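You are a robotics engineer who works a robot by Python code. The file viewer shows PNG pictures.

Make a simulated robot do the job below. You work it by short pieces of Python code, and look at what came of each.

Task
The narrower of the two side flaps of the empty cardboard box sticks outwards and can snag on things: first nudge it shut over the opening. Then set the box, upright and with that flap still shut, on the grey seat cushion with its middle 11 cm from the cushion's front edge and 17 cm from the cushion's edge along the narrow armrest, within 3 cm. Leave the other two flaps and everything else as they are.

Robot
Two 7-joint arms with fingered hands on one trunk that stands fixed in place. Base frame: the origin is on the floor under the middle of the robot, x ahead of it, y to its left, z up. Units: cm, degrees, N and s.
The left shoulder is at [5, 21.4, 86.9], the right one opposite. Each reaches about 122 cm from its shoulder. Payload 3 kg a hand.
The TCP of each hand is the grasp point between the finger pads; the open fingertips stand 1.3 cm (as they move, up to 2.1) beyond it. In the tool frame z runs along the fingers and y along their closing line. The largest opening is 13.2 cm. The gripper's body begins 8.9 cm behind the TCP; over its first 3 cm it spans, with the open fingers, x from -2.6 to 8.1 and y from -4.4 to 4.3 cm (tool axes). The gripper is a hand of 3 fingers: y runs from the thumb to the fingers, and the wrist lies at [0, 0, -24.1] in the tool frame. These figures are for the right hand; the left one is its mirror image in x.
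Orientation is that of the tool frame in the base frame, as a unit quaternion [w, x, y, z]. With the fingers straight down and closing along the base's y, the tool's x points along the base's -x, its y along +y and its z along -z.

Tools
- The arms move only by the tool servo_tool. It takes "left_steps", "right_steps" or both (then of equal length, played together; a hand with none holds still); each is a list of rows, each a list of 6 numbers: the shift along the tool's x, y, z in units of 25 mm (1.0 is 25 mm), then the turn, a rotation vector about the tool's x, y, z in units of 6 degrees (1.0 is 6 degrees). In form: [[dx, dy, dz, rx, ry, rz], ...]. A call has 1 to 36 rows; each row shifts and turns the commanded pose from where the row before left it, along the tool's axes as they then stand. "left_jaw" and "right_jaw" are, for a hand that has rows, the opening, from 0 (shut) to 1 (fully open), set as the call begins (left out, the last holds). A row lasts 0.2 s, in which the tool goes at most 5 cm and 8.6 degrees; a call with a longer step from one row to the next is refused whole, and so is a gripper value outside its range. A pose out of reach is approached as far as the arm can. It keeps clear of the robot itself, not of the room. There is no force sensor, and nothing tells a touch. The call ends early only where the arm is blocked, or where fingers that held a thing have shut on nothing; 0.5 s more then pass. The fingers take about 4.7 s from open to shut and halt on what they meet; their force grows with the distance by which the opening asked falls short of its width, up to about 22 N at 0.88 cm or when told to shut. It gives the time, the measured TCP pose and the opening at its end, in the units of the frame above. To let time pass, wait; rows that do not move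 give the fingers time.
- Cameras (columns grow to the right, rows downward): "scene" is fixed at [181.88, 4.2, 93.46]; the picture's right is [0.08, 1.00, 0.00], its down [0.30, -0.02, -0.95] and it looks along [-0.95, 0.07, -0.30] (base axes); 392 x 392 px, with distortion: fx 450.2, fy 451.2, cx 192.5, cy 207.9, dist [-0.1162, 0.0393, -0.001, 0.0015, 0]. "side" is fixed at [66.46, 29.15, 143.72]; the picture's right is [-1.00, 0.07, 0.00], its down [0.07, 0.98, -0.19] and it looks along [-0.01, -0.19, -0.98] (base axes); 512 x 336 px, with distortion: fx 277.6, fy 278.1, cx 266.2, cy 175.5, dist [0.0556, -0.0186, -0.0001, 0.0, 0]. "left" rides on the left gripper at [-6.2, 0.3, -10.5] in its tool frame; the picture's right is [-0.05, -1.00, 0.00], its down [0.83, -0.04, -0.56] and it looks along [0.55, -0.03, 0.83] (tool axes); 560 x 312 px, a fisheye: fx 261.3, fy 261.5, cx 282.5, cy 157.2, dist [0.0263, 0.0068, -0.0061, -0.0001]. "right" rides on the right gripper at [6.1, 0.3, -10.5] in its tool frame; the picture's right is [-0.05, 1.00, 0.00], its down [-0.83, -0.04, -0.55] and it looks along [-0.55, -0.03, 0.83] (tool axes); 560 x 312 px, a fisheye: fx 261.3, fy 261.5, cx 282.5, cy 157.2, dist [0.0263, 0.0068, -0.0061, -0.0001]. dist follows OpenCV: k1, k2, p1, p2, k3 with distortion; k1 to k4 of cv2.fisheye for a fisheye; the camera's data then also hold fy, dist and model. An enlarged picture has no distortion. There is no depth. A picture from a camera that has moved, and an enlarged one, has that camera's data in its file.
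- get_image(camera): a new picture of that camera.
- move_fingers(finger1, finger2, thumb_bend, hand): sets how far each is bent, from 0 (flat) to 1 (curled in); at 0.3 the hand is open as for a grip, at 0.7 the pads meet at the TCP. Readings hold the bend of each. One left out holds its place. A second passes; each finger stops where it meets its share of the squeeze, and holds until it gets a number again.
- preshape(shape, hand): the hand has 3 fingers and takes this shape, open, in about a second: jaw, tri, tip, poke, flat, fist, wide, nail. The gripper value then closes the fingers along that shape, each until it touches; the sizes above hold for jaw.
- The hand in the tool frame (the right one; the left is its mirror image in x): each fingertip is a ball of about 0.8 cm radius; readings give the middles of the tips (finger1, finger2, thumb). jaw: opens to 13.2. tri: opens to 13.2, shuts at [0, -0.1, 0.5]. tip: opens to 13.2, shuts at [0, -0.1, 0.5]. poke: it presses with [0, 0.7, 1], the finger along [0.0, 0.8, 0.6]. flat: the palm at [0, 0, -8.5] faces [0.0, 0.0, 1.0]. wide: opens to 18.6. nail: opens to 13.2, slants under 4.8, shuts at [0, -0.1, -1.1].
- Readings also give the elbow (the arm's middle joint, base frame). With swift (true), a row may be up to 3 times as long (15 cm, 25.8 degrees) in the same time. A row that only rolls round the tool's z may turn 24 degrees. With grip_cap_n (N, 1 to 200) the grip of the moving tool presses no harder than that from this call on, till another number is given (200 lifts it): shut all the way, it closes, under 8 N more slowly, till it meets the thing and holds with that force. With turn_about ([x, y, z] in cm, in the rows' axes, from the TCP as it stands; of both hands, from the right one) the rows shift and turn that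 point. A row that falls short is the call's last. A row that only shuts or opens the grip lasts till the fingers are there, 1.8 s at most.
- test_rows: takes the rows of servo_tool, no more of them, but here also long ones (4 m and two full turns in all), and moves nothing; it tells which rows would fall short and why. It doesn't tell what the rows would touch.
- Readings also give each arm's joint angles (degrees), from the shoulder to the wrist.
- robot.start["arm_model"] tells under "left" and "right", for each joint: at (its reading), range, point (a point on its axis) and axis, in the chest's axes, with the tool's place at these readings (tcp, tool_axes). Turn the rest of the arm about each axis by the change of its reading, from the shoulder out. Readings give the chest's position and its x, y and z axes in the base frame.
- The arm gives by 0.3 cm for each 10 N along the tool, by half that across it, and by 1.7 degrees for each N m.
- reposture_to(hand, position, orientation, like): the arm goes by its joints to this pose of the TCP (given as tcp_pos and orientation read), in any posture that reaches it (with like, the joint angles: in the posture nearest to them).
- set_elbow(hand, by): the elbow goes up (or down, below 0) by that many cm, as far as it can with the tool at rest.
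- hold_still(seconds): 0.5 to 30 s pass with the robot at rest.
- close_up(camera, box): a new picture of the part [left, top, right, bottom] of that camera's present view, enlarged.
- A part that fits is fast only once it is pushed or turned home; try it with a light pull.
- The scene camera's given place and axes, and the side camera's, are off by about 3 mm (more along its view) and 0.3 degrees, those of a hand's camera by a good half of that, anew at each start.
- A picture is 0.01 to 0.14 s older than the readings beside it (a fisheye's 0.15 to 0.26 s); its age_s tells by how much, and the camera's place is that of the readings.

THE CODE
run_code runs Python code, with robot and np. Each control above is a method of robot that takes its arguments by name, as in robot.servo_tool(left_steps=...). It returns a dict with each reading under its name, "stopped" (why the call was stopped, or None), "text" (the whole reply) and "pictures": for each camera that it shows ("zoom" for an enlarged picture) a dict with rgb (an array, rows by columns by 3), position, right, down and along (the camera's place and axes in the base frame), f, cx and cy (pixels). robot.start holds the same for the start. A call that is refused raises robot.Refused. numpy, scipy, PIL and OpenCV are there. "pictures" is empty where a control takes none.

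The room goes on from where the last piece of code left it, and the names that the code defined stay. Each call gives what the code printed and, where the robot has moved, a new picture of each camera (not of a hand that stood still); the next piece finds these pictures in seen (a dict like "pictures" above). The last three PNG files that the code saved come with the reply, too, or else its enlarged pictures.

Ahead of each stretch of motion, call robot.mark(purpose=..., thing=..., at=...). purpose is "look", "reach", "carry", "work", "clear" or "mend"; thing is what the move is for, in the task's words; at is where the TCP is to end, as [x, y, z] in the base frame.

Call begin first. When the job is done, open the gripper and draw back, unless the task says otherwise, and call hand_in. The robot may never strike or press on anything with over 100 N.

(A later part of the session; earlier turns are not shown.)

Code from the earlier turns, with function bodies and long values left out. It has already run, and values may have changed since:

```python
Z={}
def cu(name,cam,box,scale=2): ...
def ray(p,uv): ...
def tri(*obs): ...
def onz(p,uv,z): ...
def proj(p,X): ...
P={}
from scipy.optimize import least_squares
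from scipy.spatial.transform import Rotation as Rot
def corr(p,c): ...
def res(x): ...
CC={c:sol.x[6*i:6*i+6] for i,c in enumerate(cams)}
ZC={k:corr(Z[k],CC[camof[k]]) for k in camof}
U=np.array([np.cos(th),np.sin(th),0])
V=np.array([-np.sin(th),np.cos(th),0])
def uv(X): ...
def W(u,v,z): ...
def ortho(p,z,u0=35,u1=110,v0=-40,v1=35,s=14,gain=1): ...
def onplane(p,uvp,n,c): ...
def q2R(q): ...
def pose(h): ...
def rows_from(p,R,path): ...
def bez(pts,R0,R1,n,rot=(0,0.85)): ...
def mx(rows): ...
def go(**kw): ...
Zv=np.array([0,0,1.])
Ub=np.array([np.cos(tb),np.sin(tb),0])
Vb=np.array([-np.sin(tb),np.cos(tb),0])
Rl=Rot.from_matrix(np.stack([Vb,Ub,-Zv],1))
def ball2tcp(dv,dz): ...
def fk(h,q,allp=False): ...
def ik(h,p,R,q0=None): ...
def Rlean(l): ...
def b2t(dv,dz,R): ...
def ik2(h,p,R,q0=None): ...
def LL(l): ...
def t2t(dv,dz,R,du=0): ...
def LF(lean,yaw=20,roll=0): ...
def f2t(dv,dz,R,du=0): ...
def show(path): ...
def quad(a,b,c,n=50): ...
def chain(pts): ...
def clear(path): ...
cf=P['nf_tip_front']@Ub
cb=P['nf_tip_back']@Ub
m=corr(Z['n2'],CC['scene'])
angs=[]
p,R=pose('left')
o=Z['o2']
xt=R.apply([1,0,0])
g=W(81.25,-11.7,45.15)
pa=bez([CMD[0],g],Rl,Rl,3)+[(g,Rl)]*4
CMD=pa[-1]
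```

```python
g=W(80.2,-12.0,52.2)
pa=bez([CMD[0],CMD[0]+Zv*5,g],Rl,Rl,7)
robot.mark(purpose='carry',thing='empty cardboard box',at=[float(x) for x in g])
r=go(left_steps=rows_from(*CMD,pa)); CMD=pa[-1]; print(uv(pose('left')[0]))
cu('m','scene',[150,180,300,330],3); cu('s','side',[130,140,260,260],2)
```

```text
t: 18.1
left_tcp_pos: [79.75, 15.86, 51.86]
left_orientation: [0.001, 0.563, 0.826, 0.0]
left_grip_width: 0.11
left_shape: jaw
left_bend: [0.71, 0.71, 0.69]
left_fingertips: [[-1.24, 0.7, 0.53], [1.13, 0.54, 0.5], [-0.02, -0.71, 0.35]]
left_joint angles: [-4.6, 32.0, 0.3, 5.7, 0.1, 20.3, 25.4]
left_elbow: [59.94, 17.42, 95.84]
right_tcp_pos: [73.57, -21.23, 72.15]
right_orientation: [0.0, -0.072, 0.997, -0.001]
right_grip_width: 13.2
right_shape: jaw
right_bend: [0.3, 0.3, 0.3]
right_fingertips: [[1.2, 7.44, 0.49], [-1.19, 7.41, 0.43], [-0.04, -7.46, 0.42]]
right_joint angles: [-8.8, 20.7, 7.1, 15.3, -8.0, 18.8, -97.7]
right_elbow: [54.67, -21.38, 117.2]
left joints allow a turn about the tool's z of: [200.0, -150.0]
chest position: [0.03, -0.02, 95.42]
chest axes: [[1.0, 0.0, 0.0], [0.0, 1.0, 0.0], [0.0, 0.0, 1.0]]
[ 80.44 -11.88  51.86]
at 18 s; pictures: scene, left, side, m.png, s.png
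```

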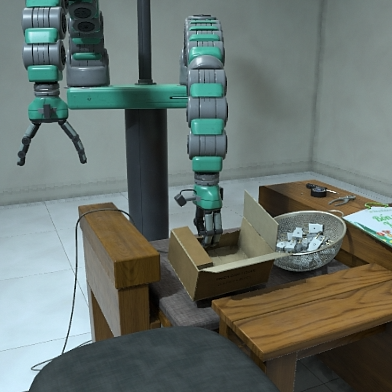

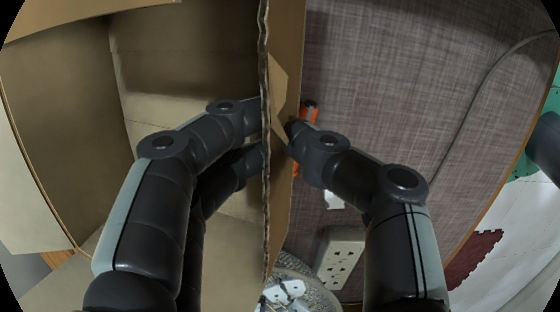

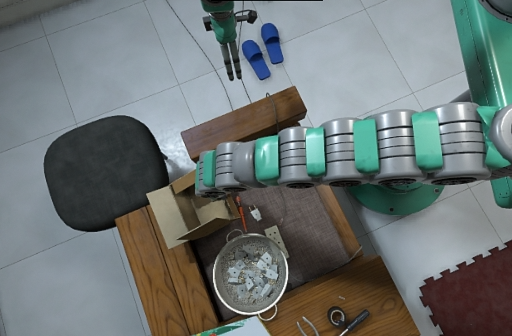

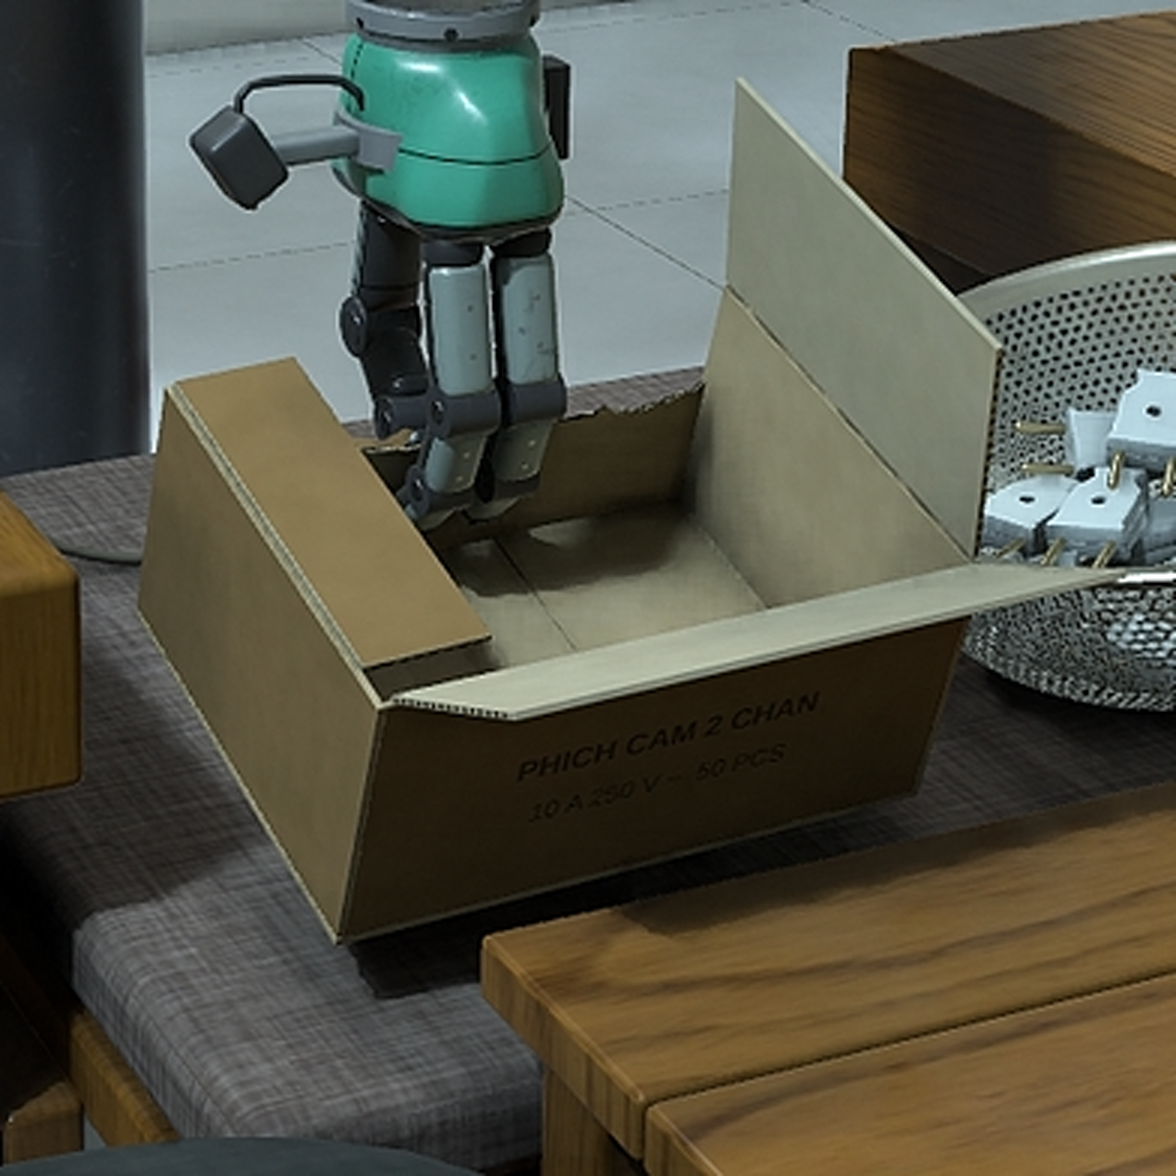

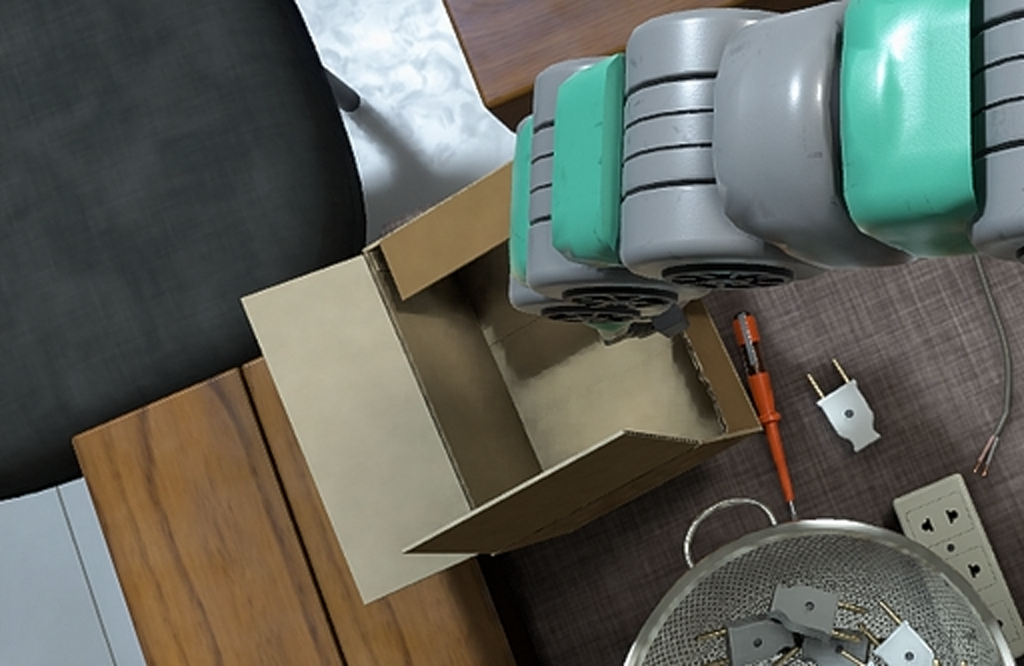

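```python
P['bot_fr']=onz(ZC['b'],(395,966),42.2); P['bot_br']=onz(ZC['b'],(173,725),42.2)
P['top_br']=P['bot_br']+Zv*8.85; P['bot_fl']=P['top_fl']*[1,1,0]+Zv*42.2
C0=np.mean([P[k] for k in('bot_fr','bot_br','bot_fl','bot_bl')],0); print('centre',uv(C0))
def fitbox(obs):
    def f(x):
        R=Rot.from_rotvec(np.radians(x[3:])); r=[]
        for cam,k,px in obs:
            o,d=ray(cam,px); r+=list(np.cross(d,R.apply(P[k]-C0)+C0+x[:3]-o))
        return r
    s=least_squares(f,np.zeros(6)); R=Rot.from_rotvec(np.radians(s.x[3:]))
    print('centre',uv(C0+s.x[:3]),'rot(u,v,z)',uv(s.x[3:]),'res',np.abs(s.fun).max().round(2))
    return {k:R.apply(P[k]-C0)+C0+s.x[:3] for k in P if k[:3] in('bot','top','uf_','wf_')},R
m=corr(Z['m'],CC['scene']); s=corr(Z['s'],CC['side'])
B,RB=fitbox([(m,'bot_fr',(339,942)),(m,'bot_br',(138,610)),(m,'top_br',(165,390)),(m,'top_fr',(383,709)),(m,'uf_tip_back',(739,79)),(m,'uf_tip_front',(998,348)),(m,'top_bl',(727,288)),(m,'bot_fl',(917,793)),(m,'wf_tip_r',(517,716)),
 (s,'wf_tip_r',(242,299)),(s,'wf_tip_l',(365,603)),(s,'uf_tip_back',(625,432)),(s,'uf_tip_front',(404,551)),(s,'bot_bl',(760,431)),(s,'top_fr',(363,249))])
for k in B: print(k,uv(B[k]))
# cushion edges
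for px in ((745,310),(800,430),(900,630),(1000,840),(1060,970)): print('front',uv(onz(ZC['g'],px,41.3)))
for px in ((20,525),(200,447),(400,365),(560,298),(680,250)): print('side',uv(onz(ZC['g'],px,41.3)))
for px in ((200,160),(400,88),(560,35)): print('side o',uv(onz(Z['o'],px,41.0)))
for lean in (0,10,20):
    R=LL(lean)
    print(lean,robot.test_rows(left_steps=rows_from(*CMD,[(W(72,-12,55),R),(W(58,-10,54),R),(W(54,-8.3,50),R),(W(54,-8.3,45.4),R)]))['text'])
```

```text
centre [ 88.31 -12.04  42.22]
centre [ 86.36 -12.02  46.99] rot(u,v,z) [ 0.17 17.68  0.79] res 0.14
top_fr [ 96.32 -21.46  53.07]
wf_tip_r [103.12 -21.01  55.7 ]
uf_tip_back [84.35 -3.97 65.36]
uf_tip_front [97.83 -3.39 61.07]
top_bl [81.74 -2.52 57.77]
top_fl [95.65 -1.97 53.28]
bot_bl [79.18 -2.55 49.36]
wf_tip_l [102.43  -2.09  55.85]
bot_fr [ 93.65 -21.48  44.63]
bot_br [ 79.64 -22.09  49.1 ]
top_br [ 82.33 -22.1   57.53]
bot_fl [92.97 -1.96 44.87]
front [ 49.78 -22.46  41.3 ]
front [ 49.89 -16.74  41.3 ]
front [49.76 -7.31 41.3 ]
front [49.81  2.2  41.3 ]
front [49.92  7.91 41.3 ]
side [ 81.37 -26.25  41.3 ]
side [ 73.21 -26.3   41.3 ]
side [ 64.11 -26.18  41.3 ]
side [ 56.73 -26.13  41.3 ]
side [ 51.18 -26.    41.3 ]
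side o [ 96.98 -26.11  41.  ]
side o [ 89.45 -26.08  41.  ]
side o [ 84.68 -25.97  41.  ]
0 every row is in reach
left fingertips at the last pose, as now bent (base frame): [[54.8, 9.5, 44.9], [53.8, 11.7, 44.9], [53.0, 10.2, 45.1]]
10 every row is in reach
left fingertips at the last pose, as now bent (base frame): [[54.9, 9.6, 45.0], [53.9, 11.8, 45.0], [53.1, 10.2, 45.0]]
20 every row is in reach
left fingertips at the last pose, as now bent (base frame): [[54.9, 9.6, 45.1], [54.0, 11.8, 45.1], [53.2, 10.2, 44.8]]
at 18 s; pictures: scene, side
```

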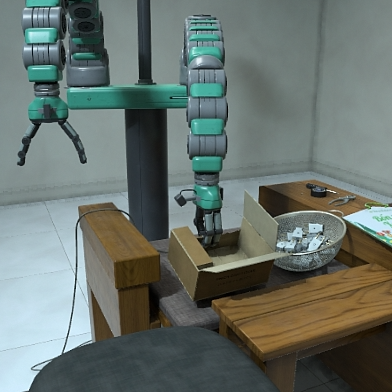

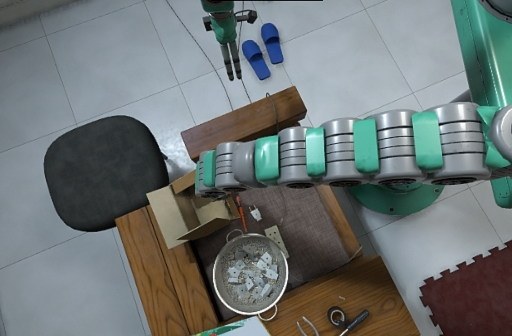

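```python
RP=Rot.from_rotvec(-Zv*np.radians(2.0))*LL(17)
g=W(53.8,-8.4,48.2); p=CMD[0]
pa=bez([p,W(77,-12.2,56),W(64,-12.5,56),W(54,-9,56),W(53.8,-8.4,53),g],CMD[1],RP,22,rot=(0,.6))
rows=rows_from(*CMD,pa); print(mx(rows)); t=robot.test_rows(left_steps=rows)['text']; print(t)
if 'every row' in t:
    robot.mark(purpose='carry',thing='empty cardboard box',at=[float(x) for x in g])
    r=go(left_steps=rows); CMD=pa[-1]; print(uv(pose('left')[0]))
    cu('m','scene',[140,160,280,300],3); cu('s','side',[200,120,340,260],2); cu('r','right',[400,0,560,140],2)
```

```text
(np.float64(2.1514234357991184), np.float64(1.9408761448026846))
every row is in reach
left fingertips at the last pose, as now bent (base frame): [[54.7, 9.4, 47.9], [53.8, 11.6, 47.9], [53.0, 10.1, 47.7]]
t: 23.1
left_tcp_pos: [53.55, 10.35, 48.04]
left_orientation: [0.087, 0.572, 0.807, 0.12]
left_grip_width: 0.0
left_shape: jaw
left_bend: [0.71, 0.71, 0.7]
left_fingertips: [[-1.15, 0.62, 0.5], [1.13, 0.54, 0.5], [0.06, -0.78, 0.34]]
left_joint angles: [-1.9, 23.8, -27.9, 28.0, 4.4, -5.2, 71.8]
left_elbow: [42.61, 0.46, 98.87]
right_tcp_pos: [73.57, -21.23, 72.15]
right_orientation: [0.0, -0.072, 0.997, -0.001]
right_grip_width: 13.2
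right_shape: jaw
right_bend: [0.3, 0.3, 0.3]
right_fingertips: [[1.2, 7.44, 0.49], [-1.19, 7.41, 0.43], [-0.04, -7.46, 0.42]]
right_joint angles: [-8.8, 20.7, 7.1, 15.3, -8.0, 18.8, -97.7]
right_elbow: [54.67, -21.38, 117.2]
left joints allow a turn about the tool's z of: [270.0, -210.0]
chest position: [0.03, -0.02, 95.42]
chest axes: [[1.0, 0.0, 0.0], [0.0, 1.0, 0.0], [0.0, 0.0, 1.0]]
[53.91 -8.26 48.04]
at 23 s; pictures: scene, left, side, m.png, s.png, r.png
```

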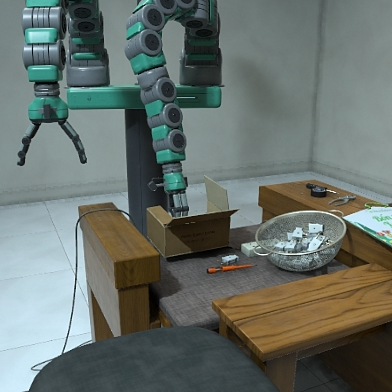

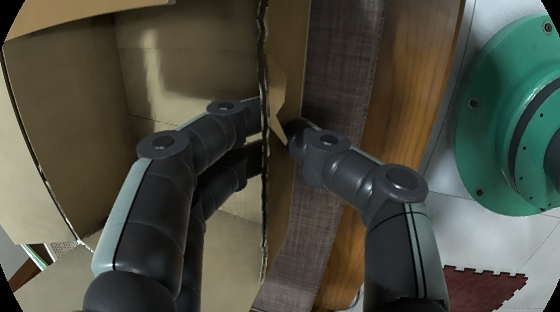

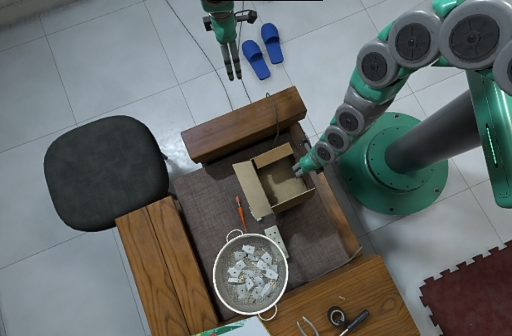

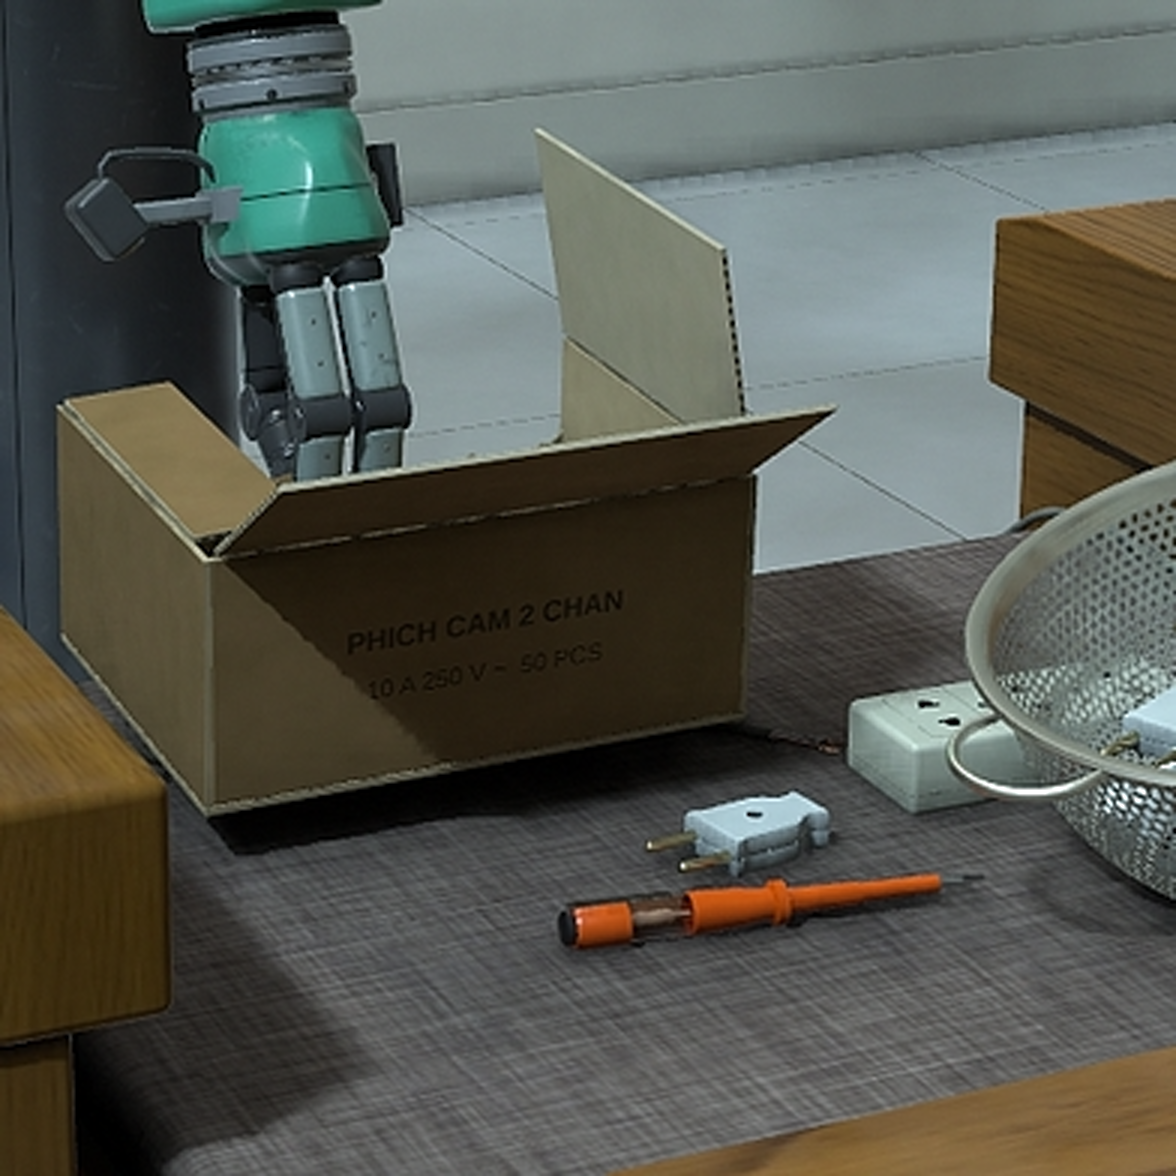

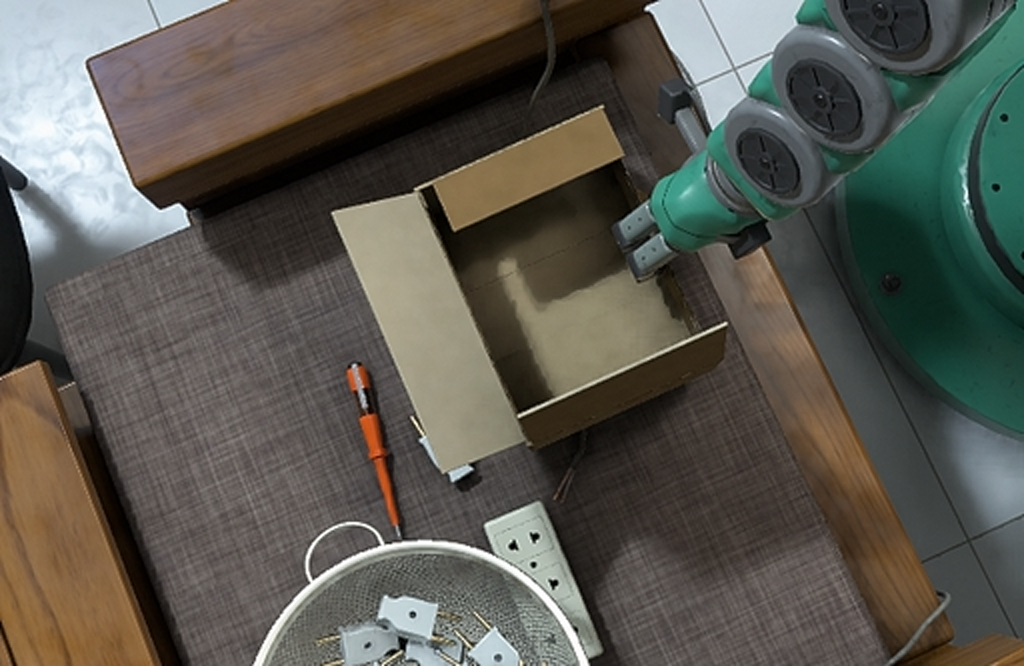

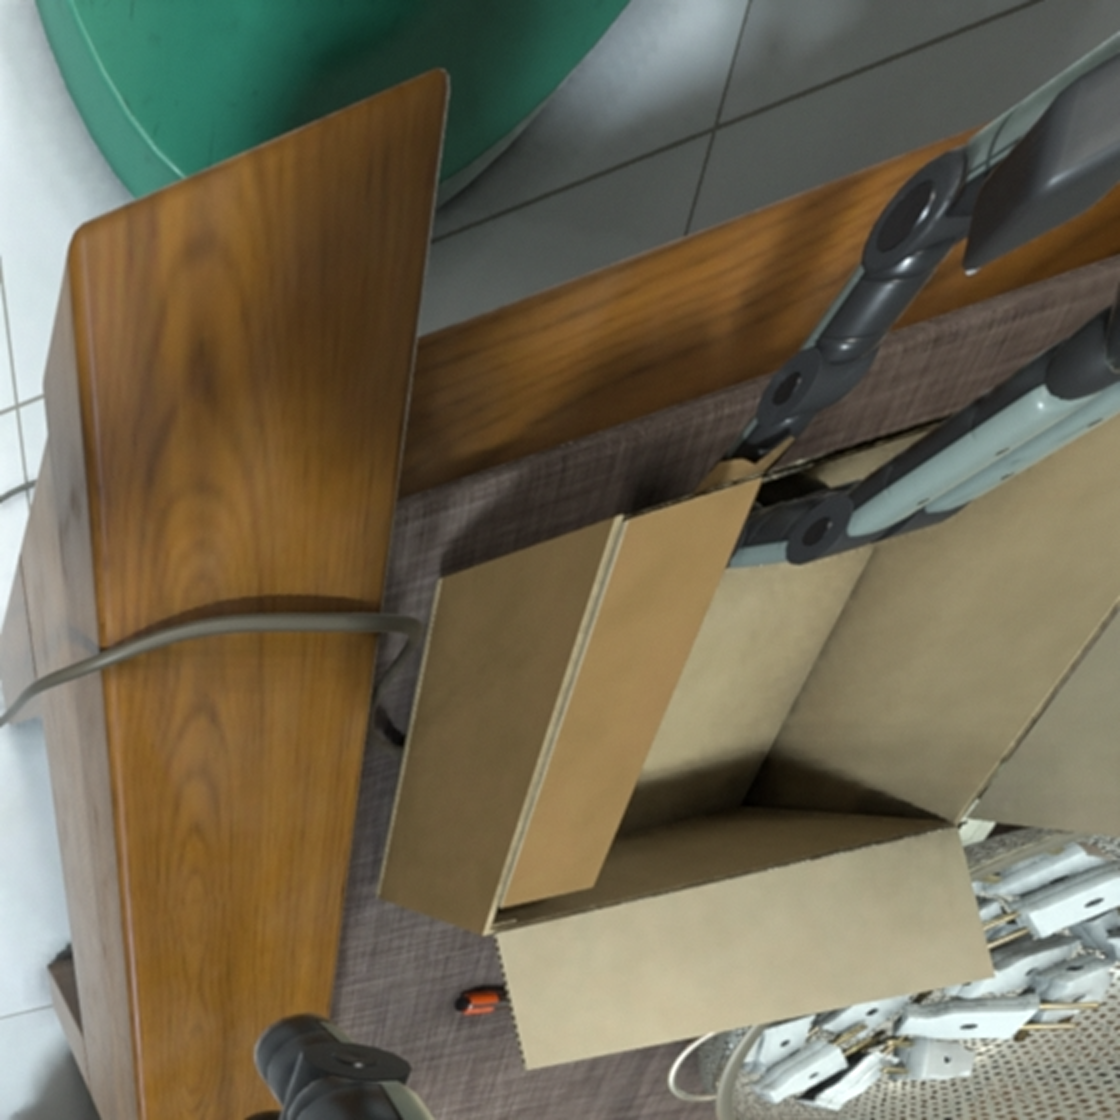

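```python
m=corr(Z['m'],CC['scene']); s=corr(Z['s'],CC['side']); rr=corr(Z['r'],CC['right'])
B,RB=fitbox([(m,'bot_fr',(210,815)),(m,'bot_br',(62,640)),(m,'top_br',(57,408)),(m,'top_fr',(211,561)),(m,'uf_tip_back',(538,130)),(m,'uf_tip_front',(724,249)),(m,'top_bl',(566,337)),(m,'bot_fl',(746,718)),(m,'wf_tip_r',(280,488)),(m,'wf_tip_l',(836,407)),
 (s,'wf_tip_r',(331,213)),(s,'wf_tip_l',(443,474)),(s,'uf_tip_back',(727,322)),(s,'uf_tip_front',(517,415)),(s,'top_fr',(415,189)),
 (rr,'bot_fr',(379,897)),(rr,'bot_br',(441,577)),(rr,'top_fr',(486,935)),(rr,'wf_tip_r',(526,1068)),(rr,'wf_tip_l',(993,976))])
for k in B: print(k,uv(B[k]))
```

```text
centre [60.83 -8.68 44.74] rot(u,v,z) [ 0.6   3.26 -1.54] res 0.13
top_fr [ 68.56 -18.52  53.03]
wf_tip_r [ 74.5  -18.35  57.27]
uf_tip_back [54.64 -0.51 62.1 ]
uf_tip_front [68.77 -0.51 61.3 ]
top_bl [54.07  1.03 54.11]
top_fl [68.67  0.99 53.23]
bot_bl [53.68  1.09 45.32]
wf_tip_l [74.58  0.59 57.4 ]
bot_fr [ 68.08 -18.44  44.2 ]
bot_br [ 53.39 -18.46  45.03]
top_br [ 53.89 -18.55  53.86]
bot_fl [68.17  1.09 44.41]
at 23 s; pictures: none, as the robot has not moved
```

```python
g=CMD[0]-Zv*2.8-U*0.15-V*0.1
pa=bez([CMD[0],g],RP,RP,7)
robot.mark(purpose='carry',thing='empty cardboard box',at=[float(x) for x in g])
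r=go(left_steps=rows_from(*CMD,pa)); CMD=pa[-1]; print(uv(pose('left')[0]))
cu('m','scene',[140,160,280,300],3); cu('s','side',[200,120,340,260],2); cu('r','right',[400,0,560,140],2)
```

```text
t: 24.7
left_tcp_pos: [53.37, 10.12, 45.33]
left_orientation: [0.086, 0.571, 0.808, 0.12]
left_grip_width: 0.0
left_shape: jaw
left_bend: [0.71, 0.71, 0.7]
left_fingertips: [[-1.15, 0.62, 0.5], [1.13, 0.54, 0.5], [0.06, -0.78, 0.34]]
left_joint angles: [3.0, 25.2, -30.5, 26.5, 17.1, -4.6, 60.3]
left_elbow: [42.18, 1.79, 96.78]
right_tcp_pos: [73.56, -21.23, 72.15]
right_orientation: [0.0, -0.072, 0.997, -0.001]
right_grip_width: 13.2
right_shape: jaw
right_bend: [0.3, 0.3, 0.3]
right_fingertips: [[1.2, 7.44, 0.49], [-1.19, 7.41, 0.43], [-0.04, -7.46, 0.42]]
right_joint angles: [-8.8, 20.7, 7.1, 15.3, -8.0, 18.8, -97.7]
right_elbow: [54.67, -21.38, 117.2]
left joints allow a turn about the tool's z of: [240.0, -200.0]
chest position: [0.03, -0.02, 95.42]
chest axes: [[1.0, 0.0, 0.0], [0.0, 1.0, 0.0], [0.0, 0.0, 1.0]]
[53.67 -8.42 45.33]
at 25 s; pictures: scene, left, side, m.png, s.png, r.png
```

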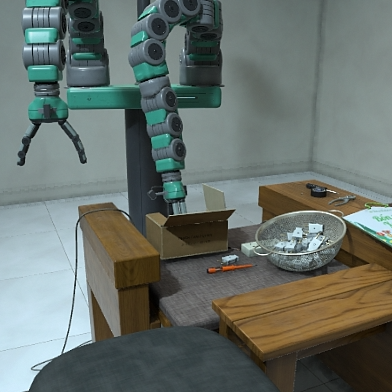

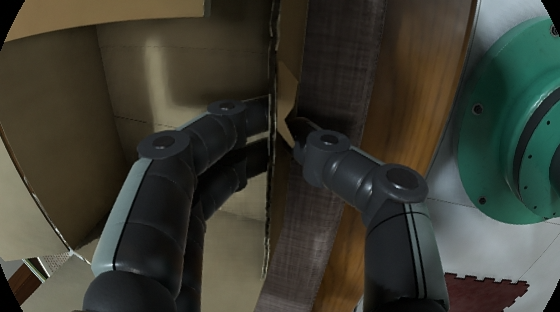

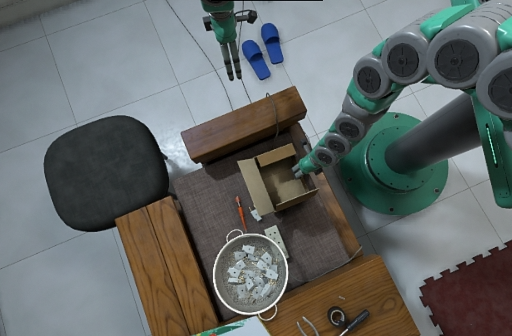

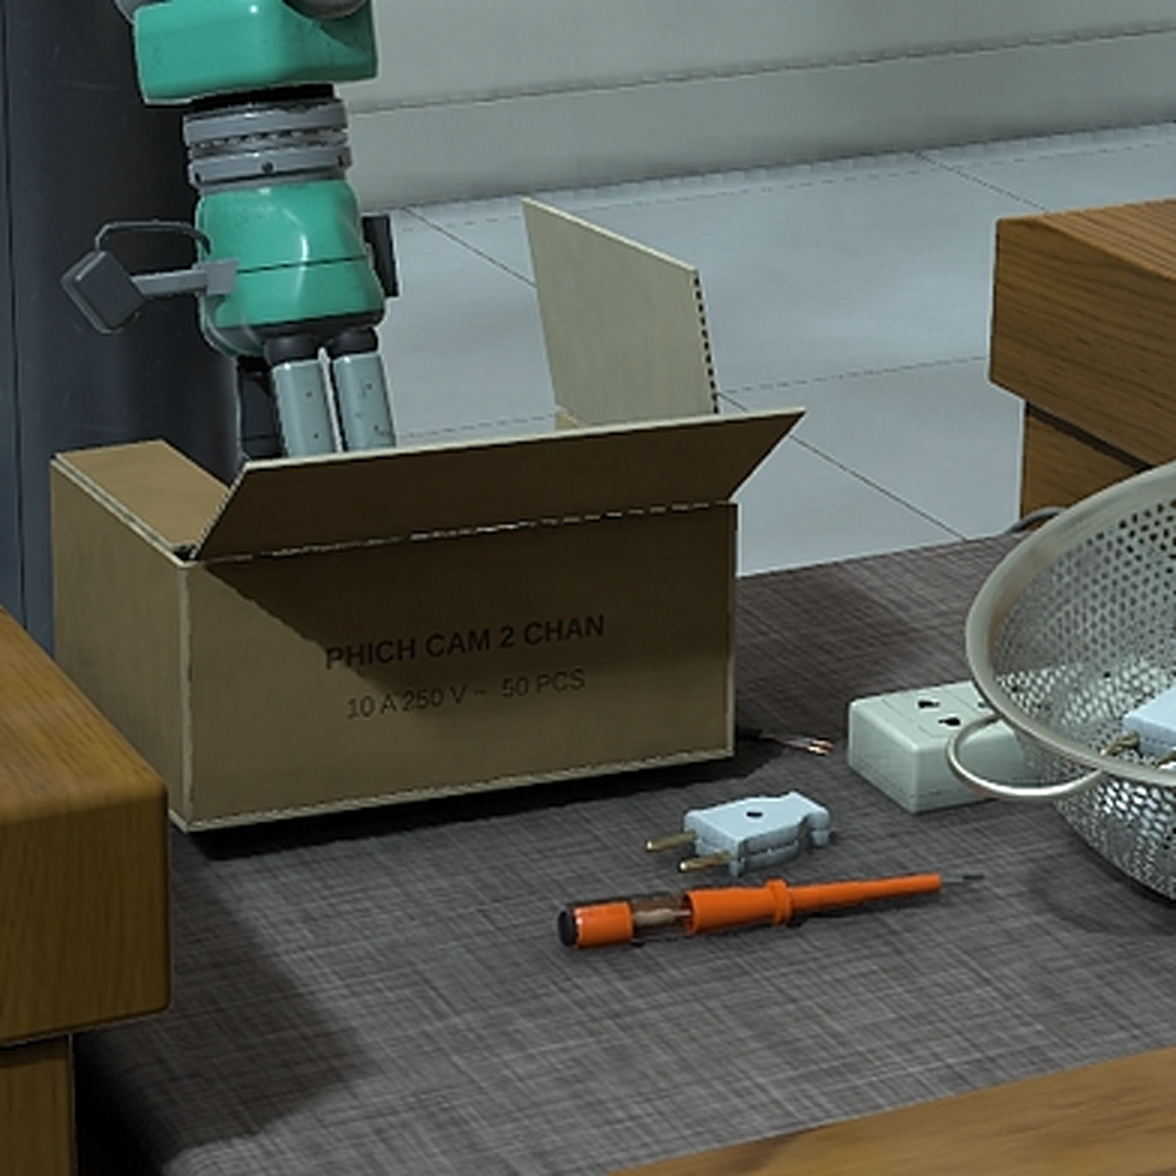

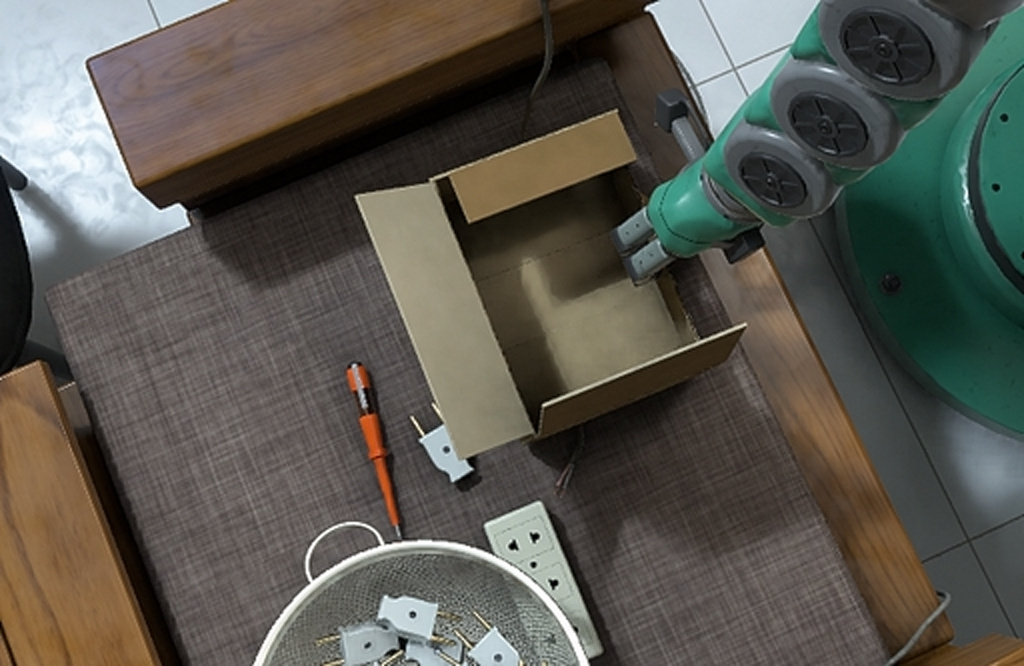

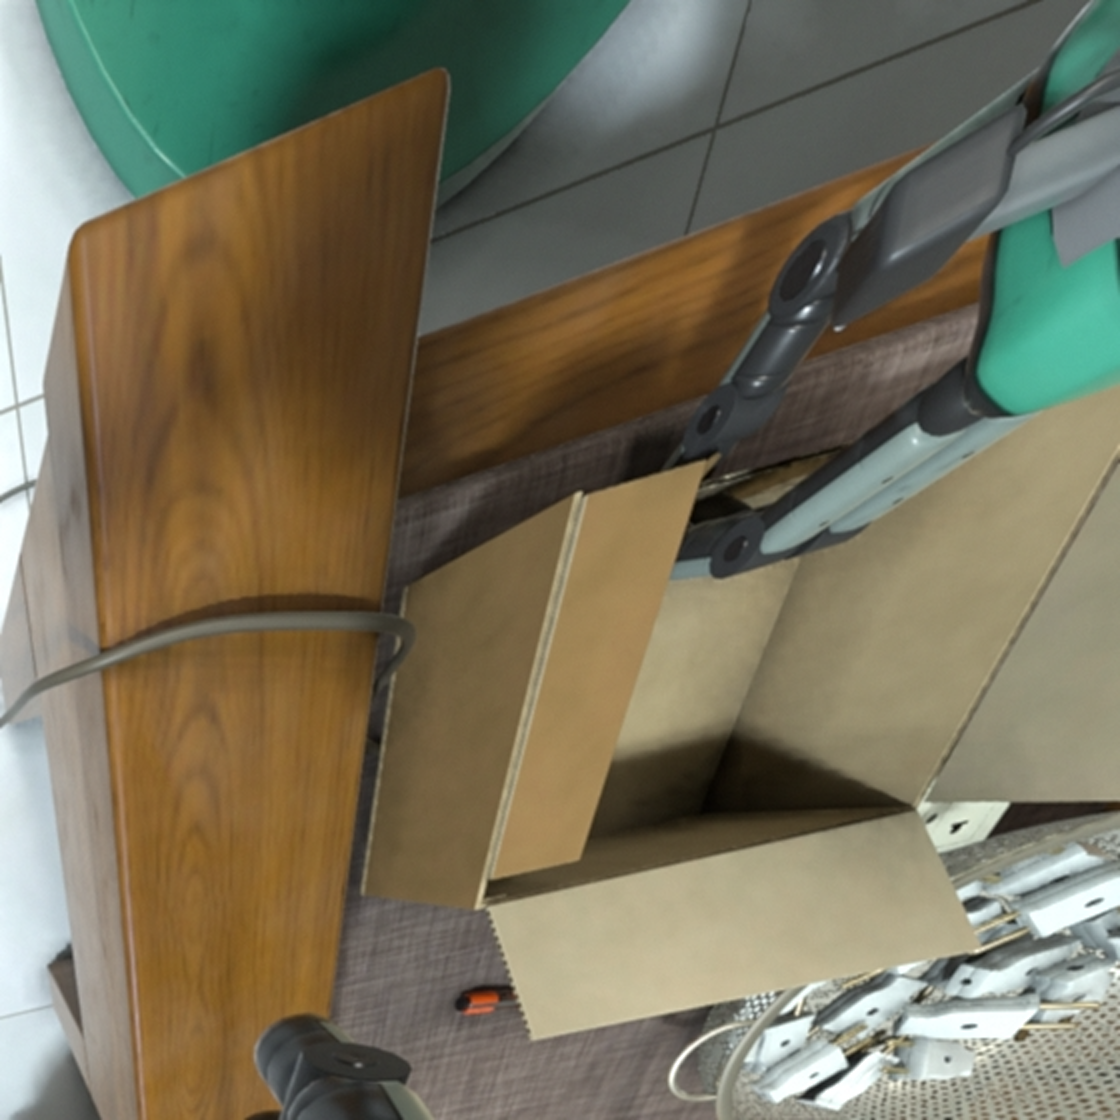

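```python
m=corr(Z['m'],CC['scene']); s=corr(Z['s'],CC['side']); rr=corr(Z['r'],CC['right'])
B,RB=fitbox([(m,'bot_fr',(187,832)),(m,'top_br',(51,464)),(m,'top_fr',(184,568)),(m,'uf_tip_back',(524,200)),(m,'uf_tip_front',(696,270)),(m,'top_fl',(736,502)),(m,'bot_fl',(735,756)),(m,'wf_tip_r',(246,464)),(m,'wf_tip_l',(805,409)),
 (s,'wf_tip_r',(356,196)),(s,'wf_tip_l',(460,459)),(s,'uf_tip_back',(746,323)),(s,'uf_tip_front',(542,405)),(s,'top_fr',(430,179)),
 (rr,'bot_fr',(362,893)),(rr,'bot_br',(405,587)),(rr,'top_fr',(480,909)),(rr,'wf_tip_r',(531,1039)),(rr,'wf_tip_l',(978,949))])
for k in B: print(k,uv(B[k]))
cu('s2','side',[255,105,315,165],2); cu('m2','scene',[140,225,250,275],3); cu('l2','left',[200,0,460,312],2)
```

```text
centre [60.92 -9.12 42.97] rot(u,v,z) [-1.2  -3.96 -3.4 ] res 0.17
top_fr [ 67.22 -18.88  52.47]
wf_tip_r [ 72.59 -18.73  57.42]
uf_tip_back [52.9  -0.15 59.14]
uf_tip_front [67.02 -0.6  60.12]
top_bl [53.38  1.12 51.1 ]
top_fl [67.97  0.61 52.06]
bot_bl [54.09  0.87 42.33]
wf_tip_l [73.3   0.18 56.95]
bot_fr [ 67.84 -19.11  43.65]
bot_br [ 53.17 -18.65  42.63]
top_br [ 52.57 -18.45  51.46]
bot_fl [68.57  0.41 43.25]
at 25 s; pictures: s2.png, m2.png, l2.png
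```

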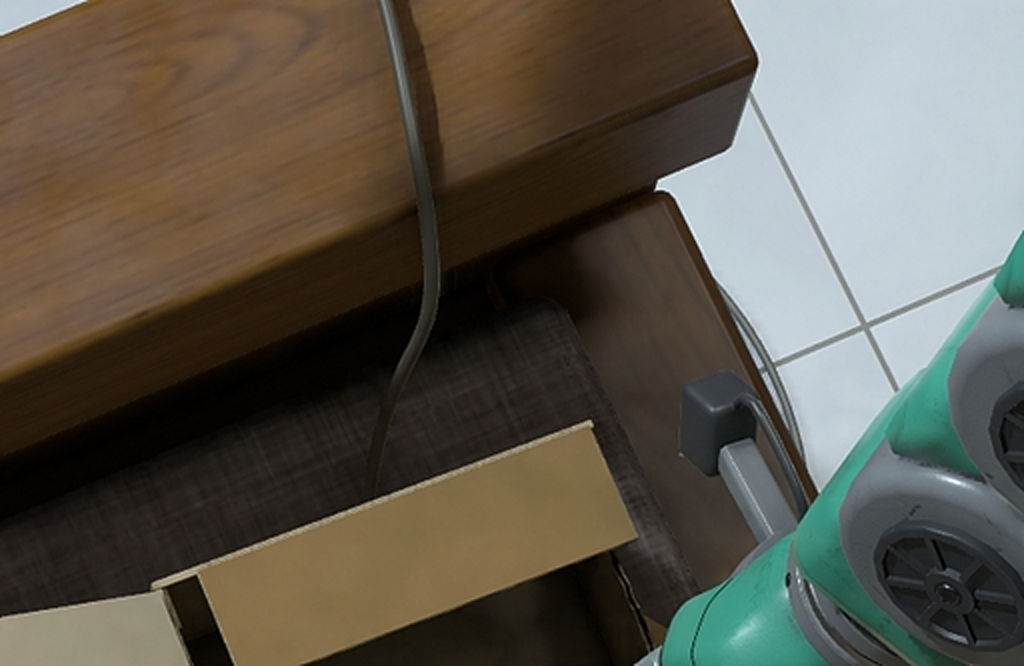

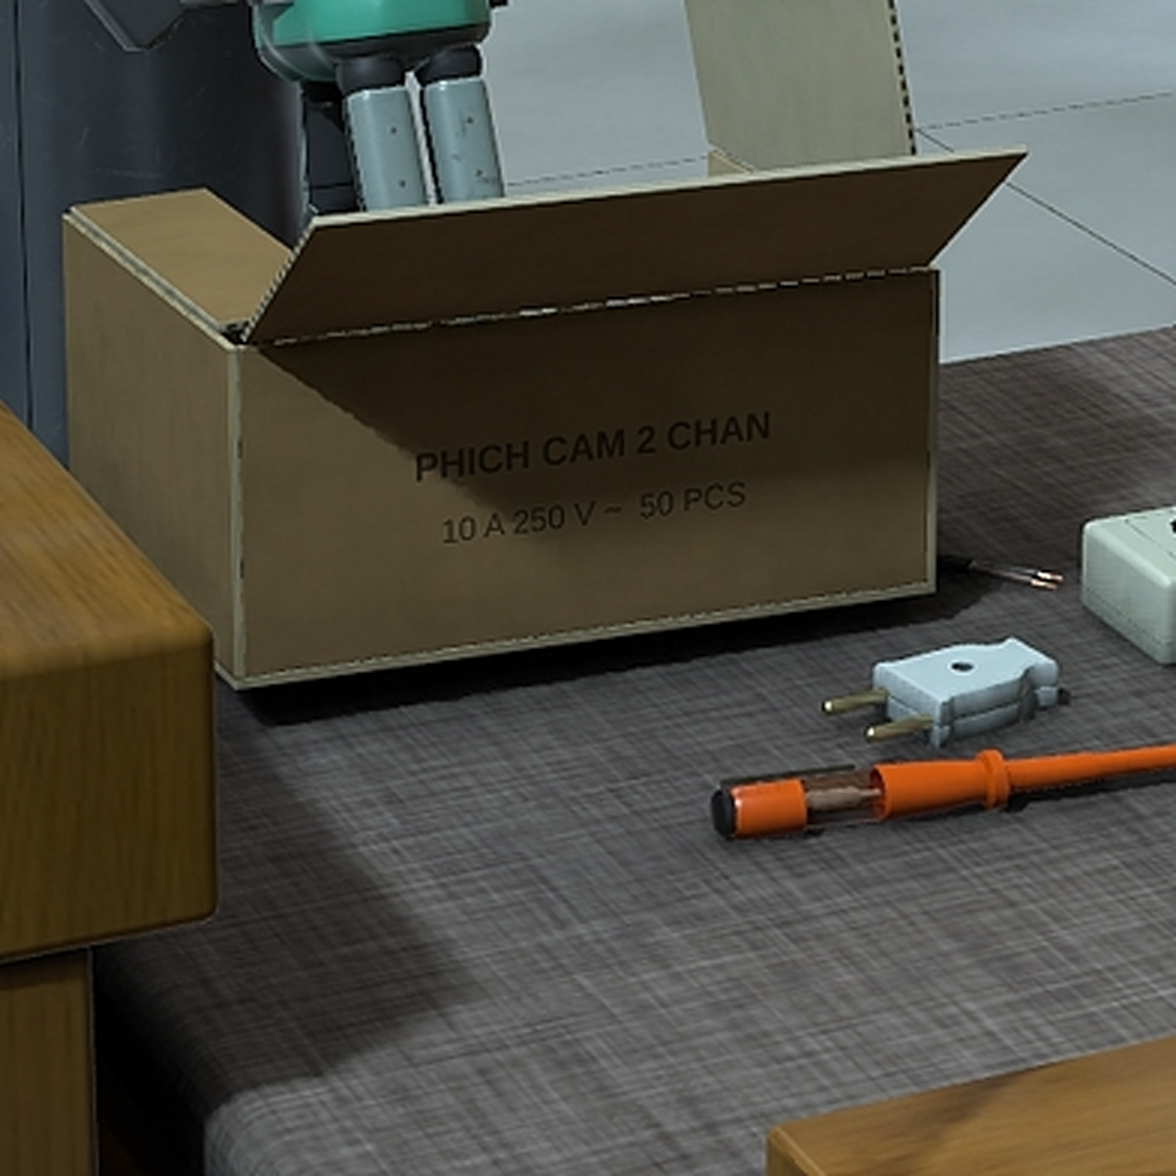

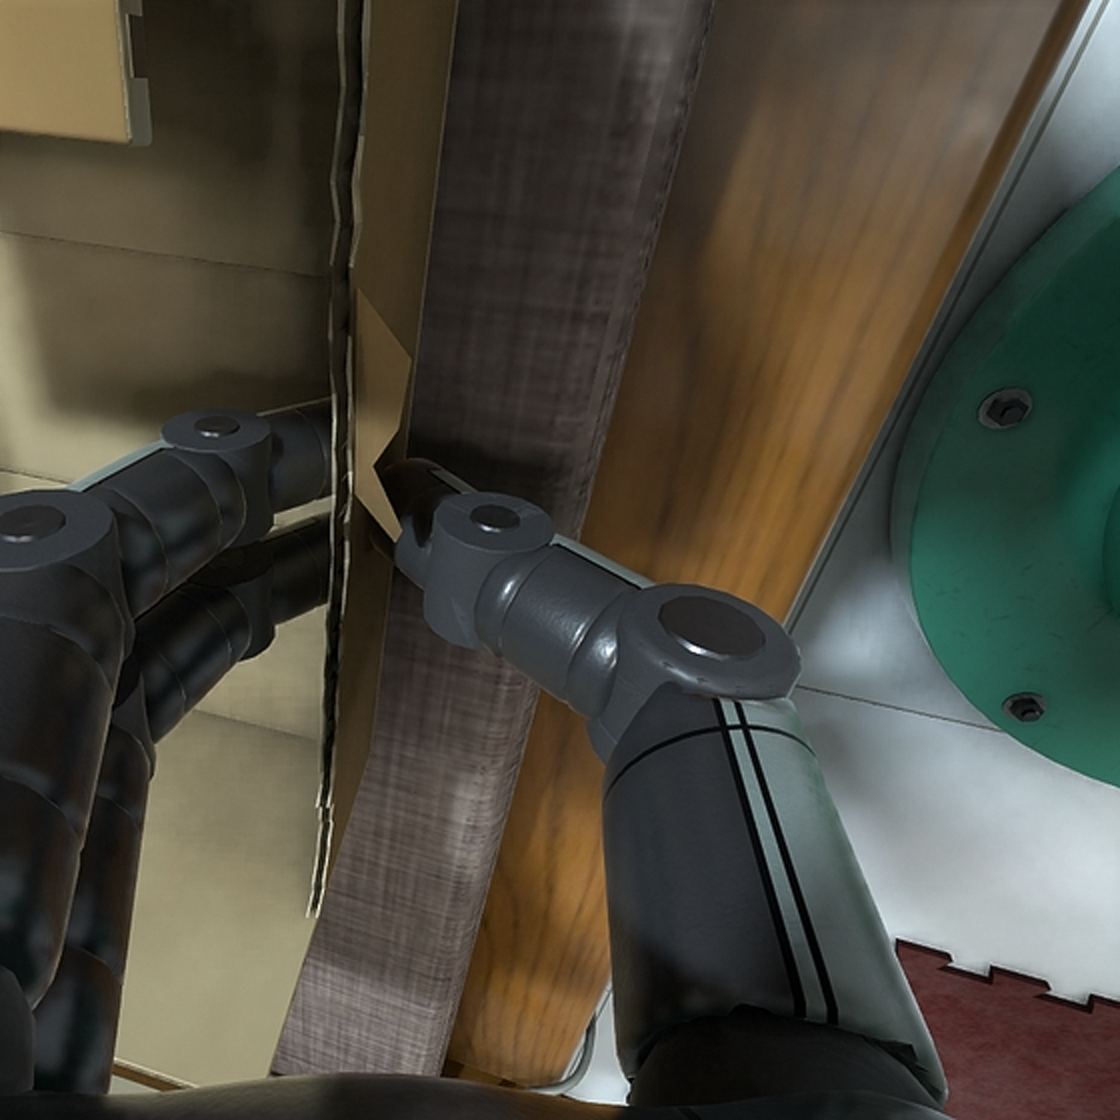

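```python
p=CMD[0]; g=p-U*1.4+V*0.6-Zv*0.2
pa=bez([p,p+Zv*2.0,g+Zv*2.2,g],RP,RP,9)
robot.mark(purpose='carry',thing='empty cardboard box',at=[float(x) for x in g])
r=go(left_steps=rows_from(*CMD,pa)); CMD=pa[-1]; print(uv(pose('left')[0]))
cu('m','scene',[140,160,280,300],3); cu('s','side',[200,120,340,260],2); cu('r','right',[400,0,560,140],2)
```

```text
t: 26.7
left_tcp_pos: [51.9, 10.06, 45.15]
left_orientation: [0.088, 0.572, 0.807, 0.12]
left_grip_width: 0.0
left_shape: jaw
left_bend: [0.71, 0.71, 0.7]
left_fingertips: [[-1.15, 0.62, 0.5], [1.13, 0.54, 0.5], [0.06, -0.78, 0.34]]
left_joint angles: [-0.7, 25.3, -28.9, 27.6, 16.1, -5.8, 62.1]
left_elbow: [41.87, 0.95, 96.29]
right_tcp_pos: [73.56, -21.23, 72.14]
right_orientation: [0.0, -0.072, 0.997, -0.001]
right_grip_width: 13.2
right_shape: jaw
right_bend: [0.3, 0.3, 0.3]
right_fingertips: [[1.2, 7.44, 0.49], [-1.19, 7.41, 0.43], [-0.04, -7.46, 0.42]]
right_joint angles: [-8.8, 20.7, 7.1, 15.3, -8.0, 18.8, -97.7]
right_elbow: [54.67, -21.38, 117.2]
left joints allow a turn about the tool's z of: [240.0, -200.0]
chest position: [0.03, -0.02, 95.42]
chest axes: [[1.0, -0.0001, 0.0], [0.0001, 1.0, 0.0], [0.0, 0.0, 1.0]]
[52.26 -7.98 45.15]
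at 27 s; pictures: scene, left, side, m.png, s.png, r.png
```

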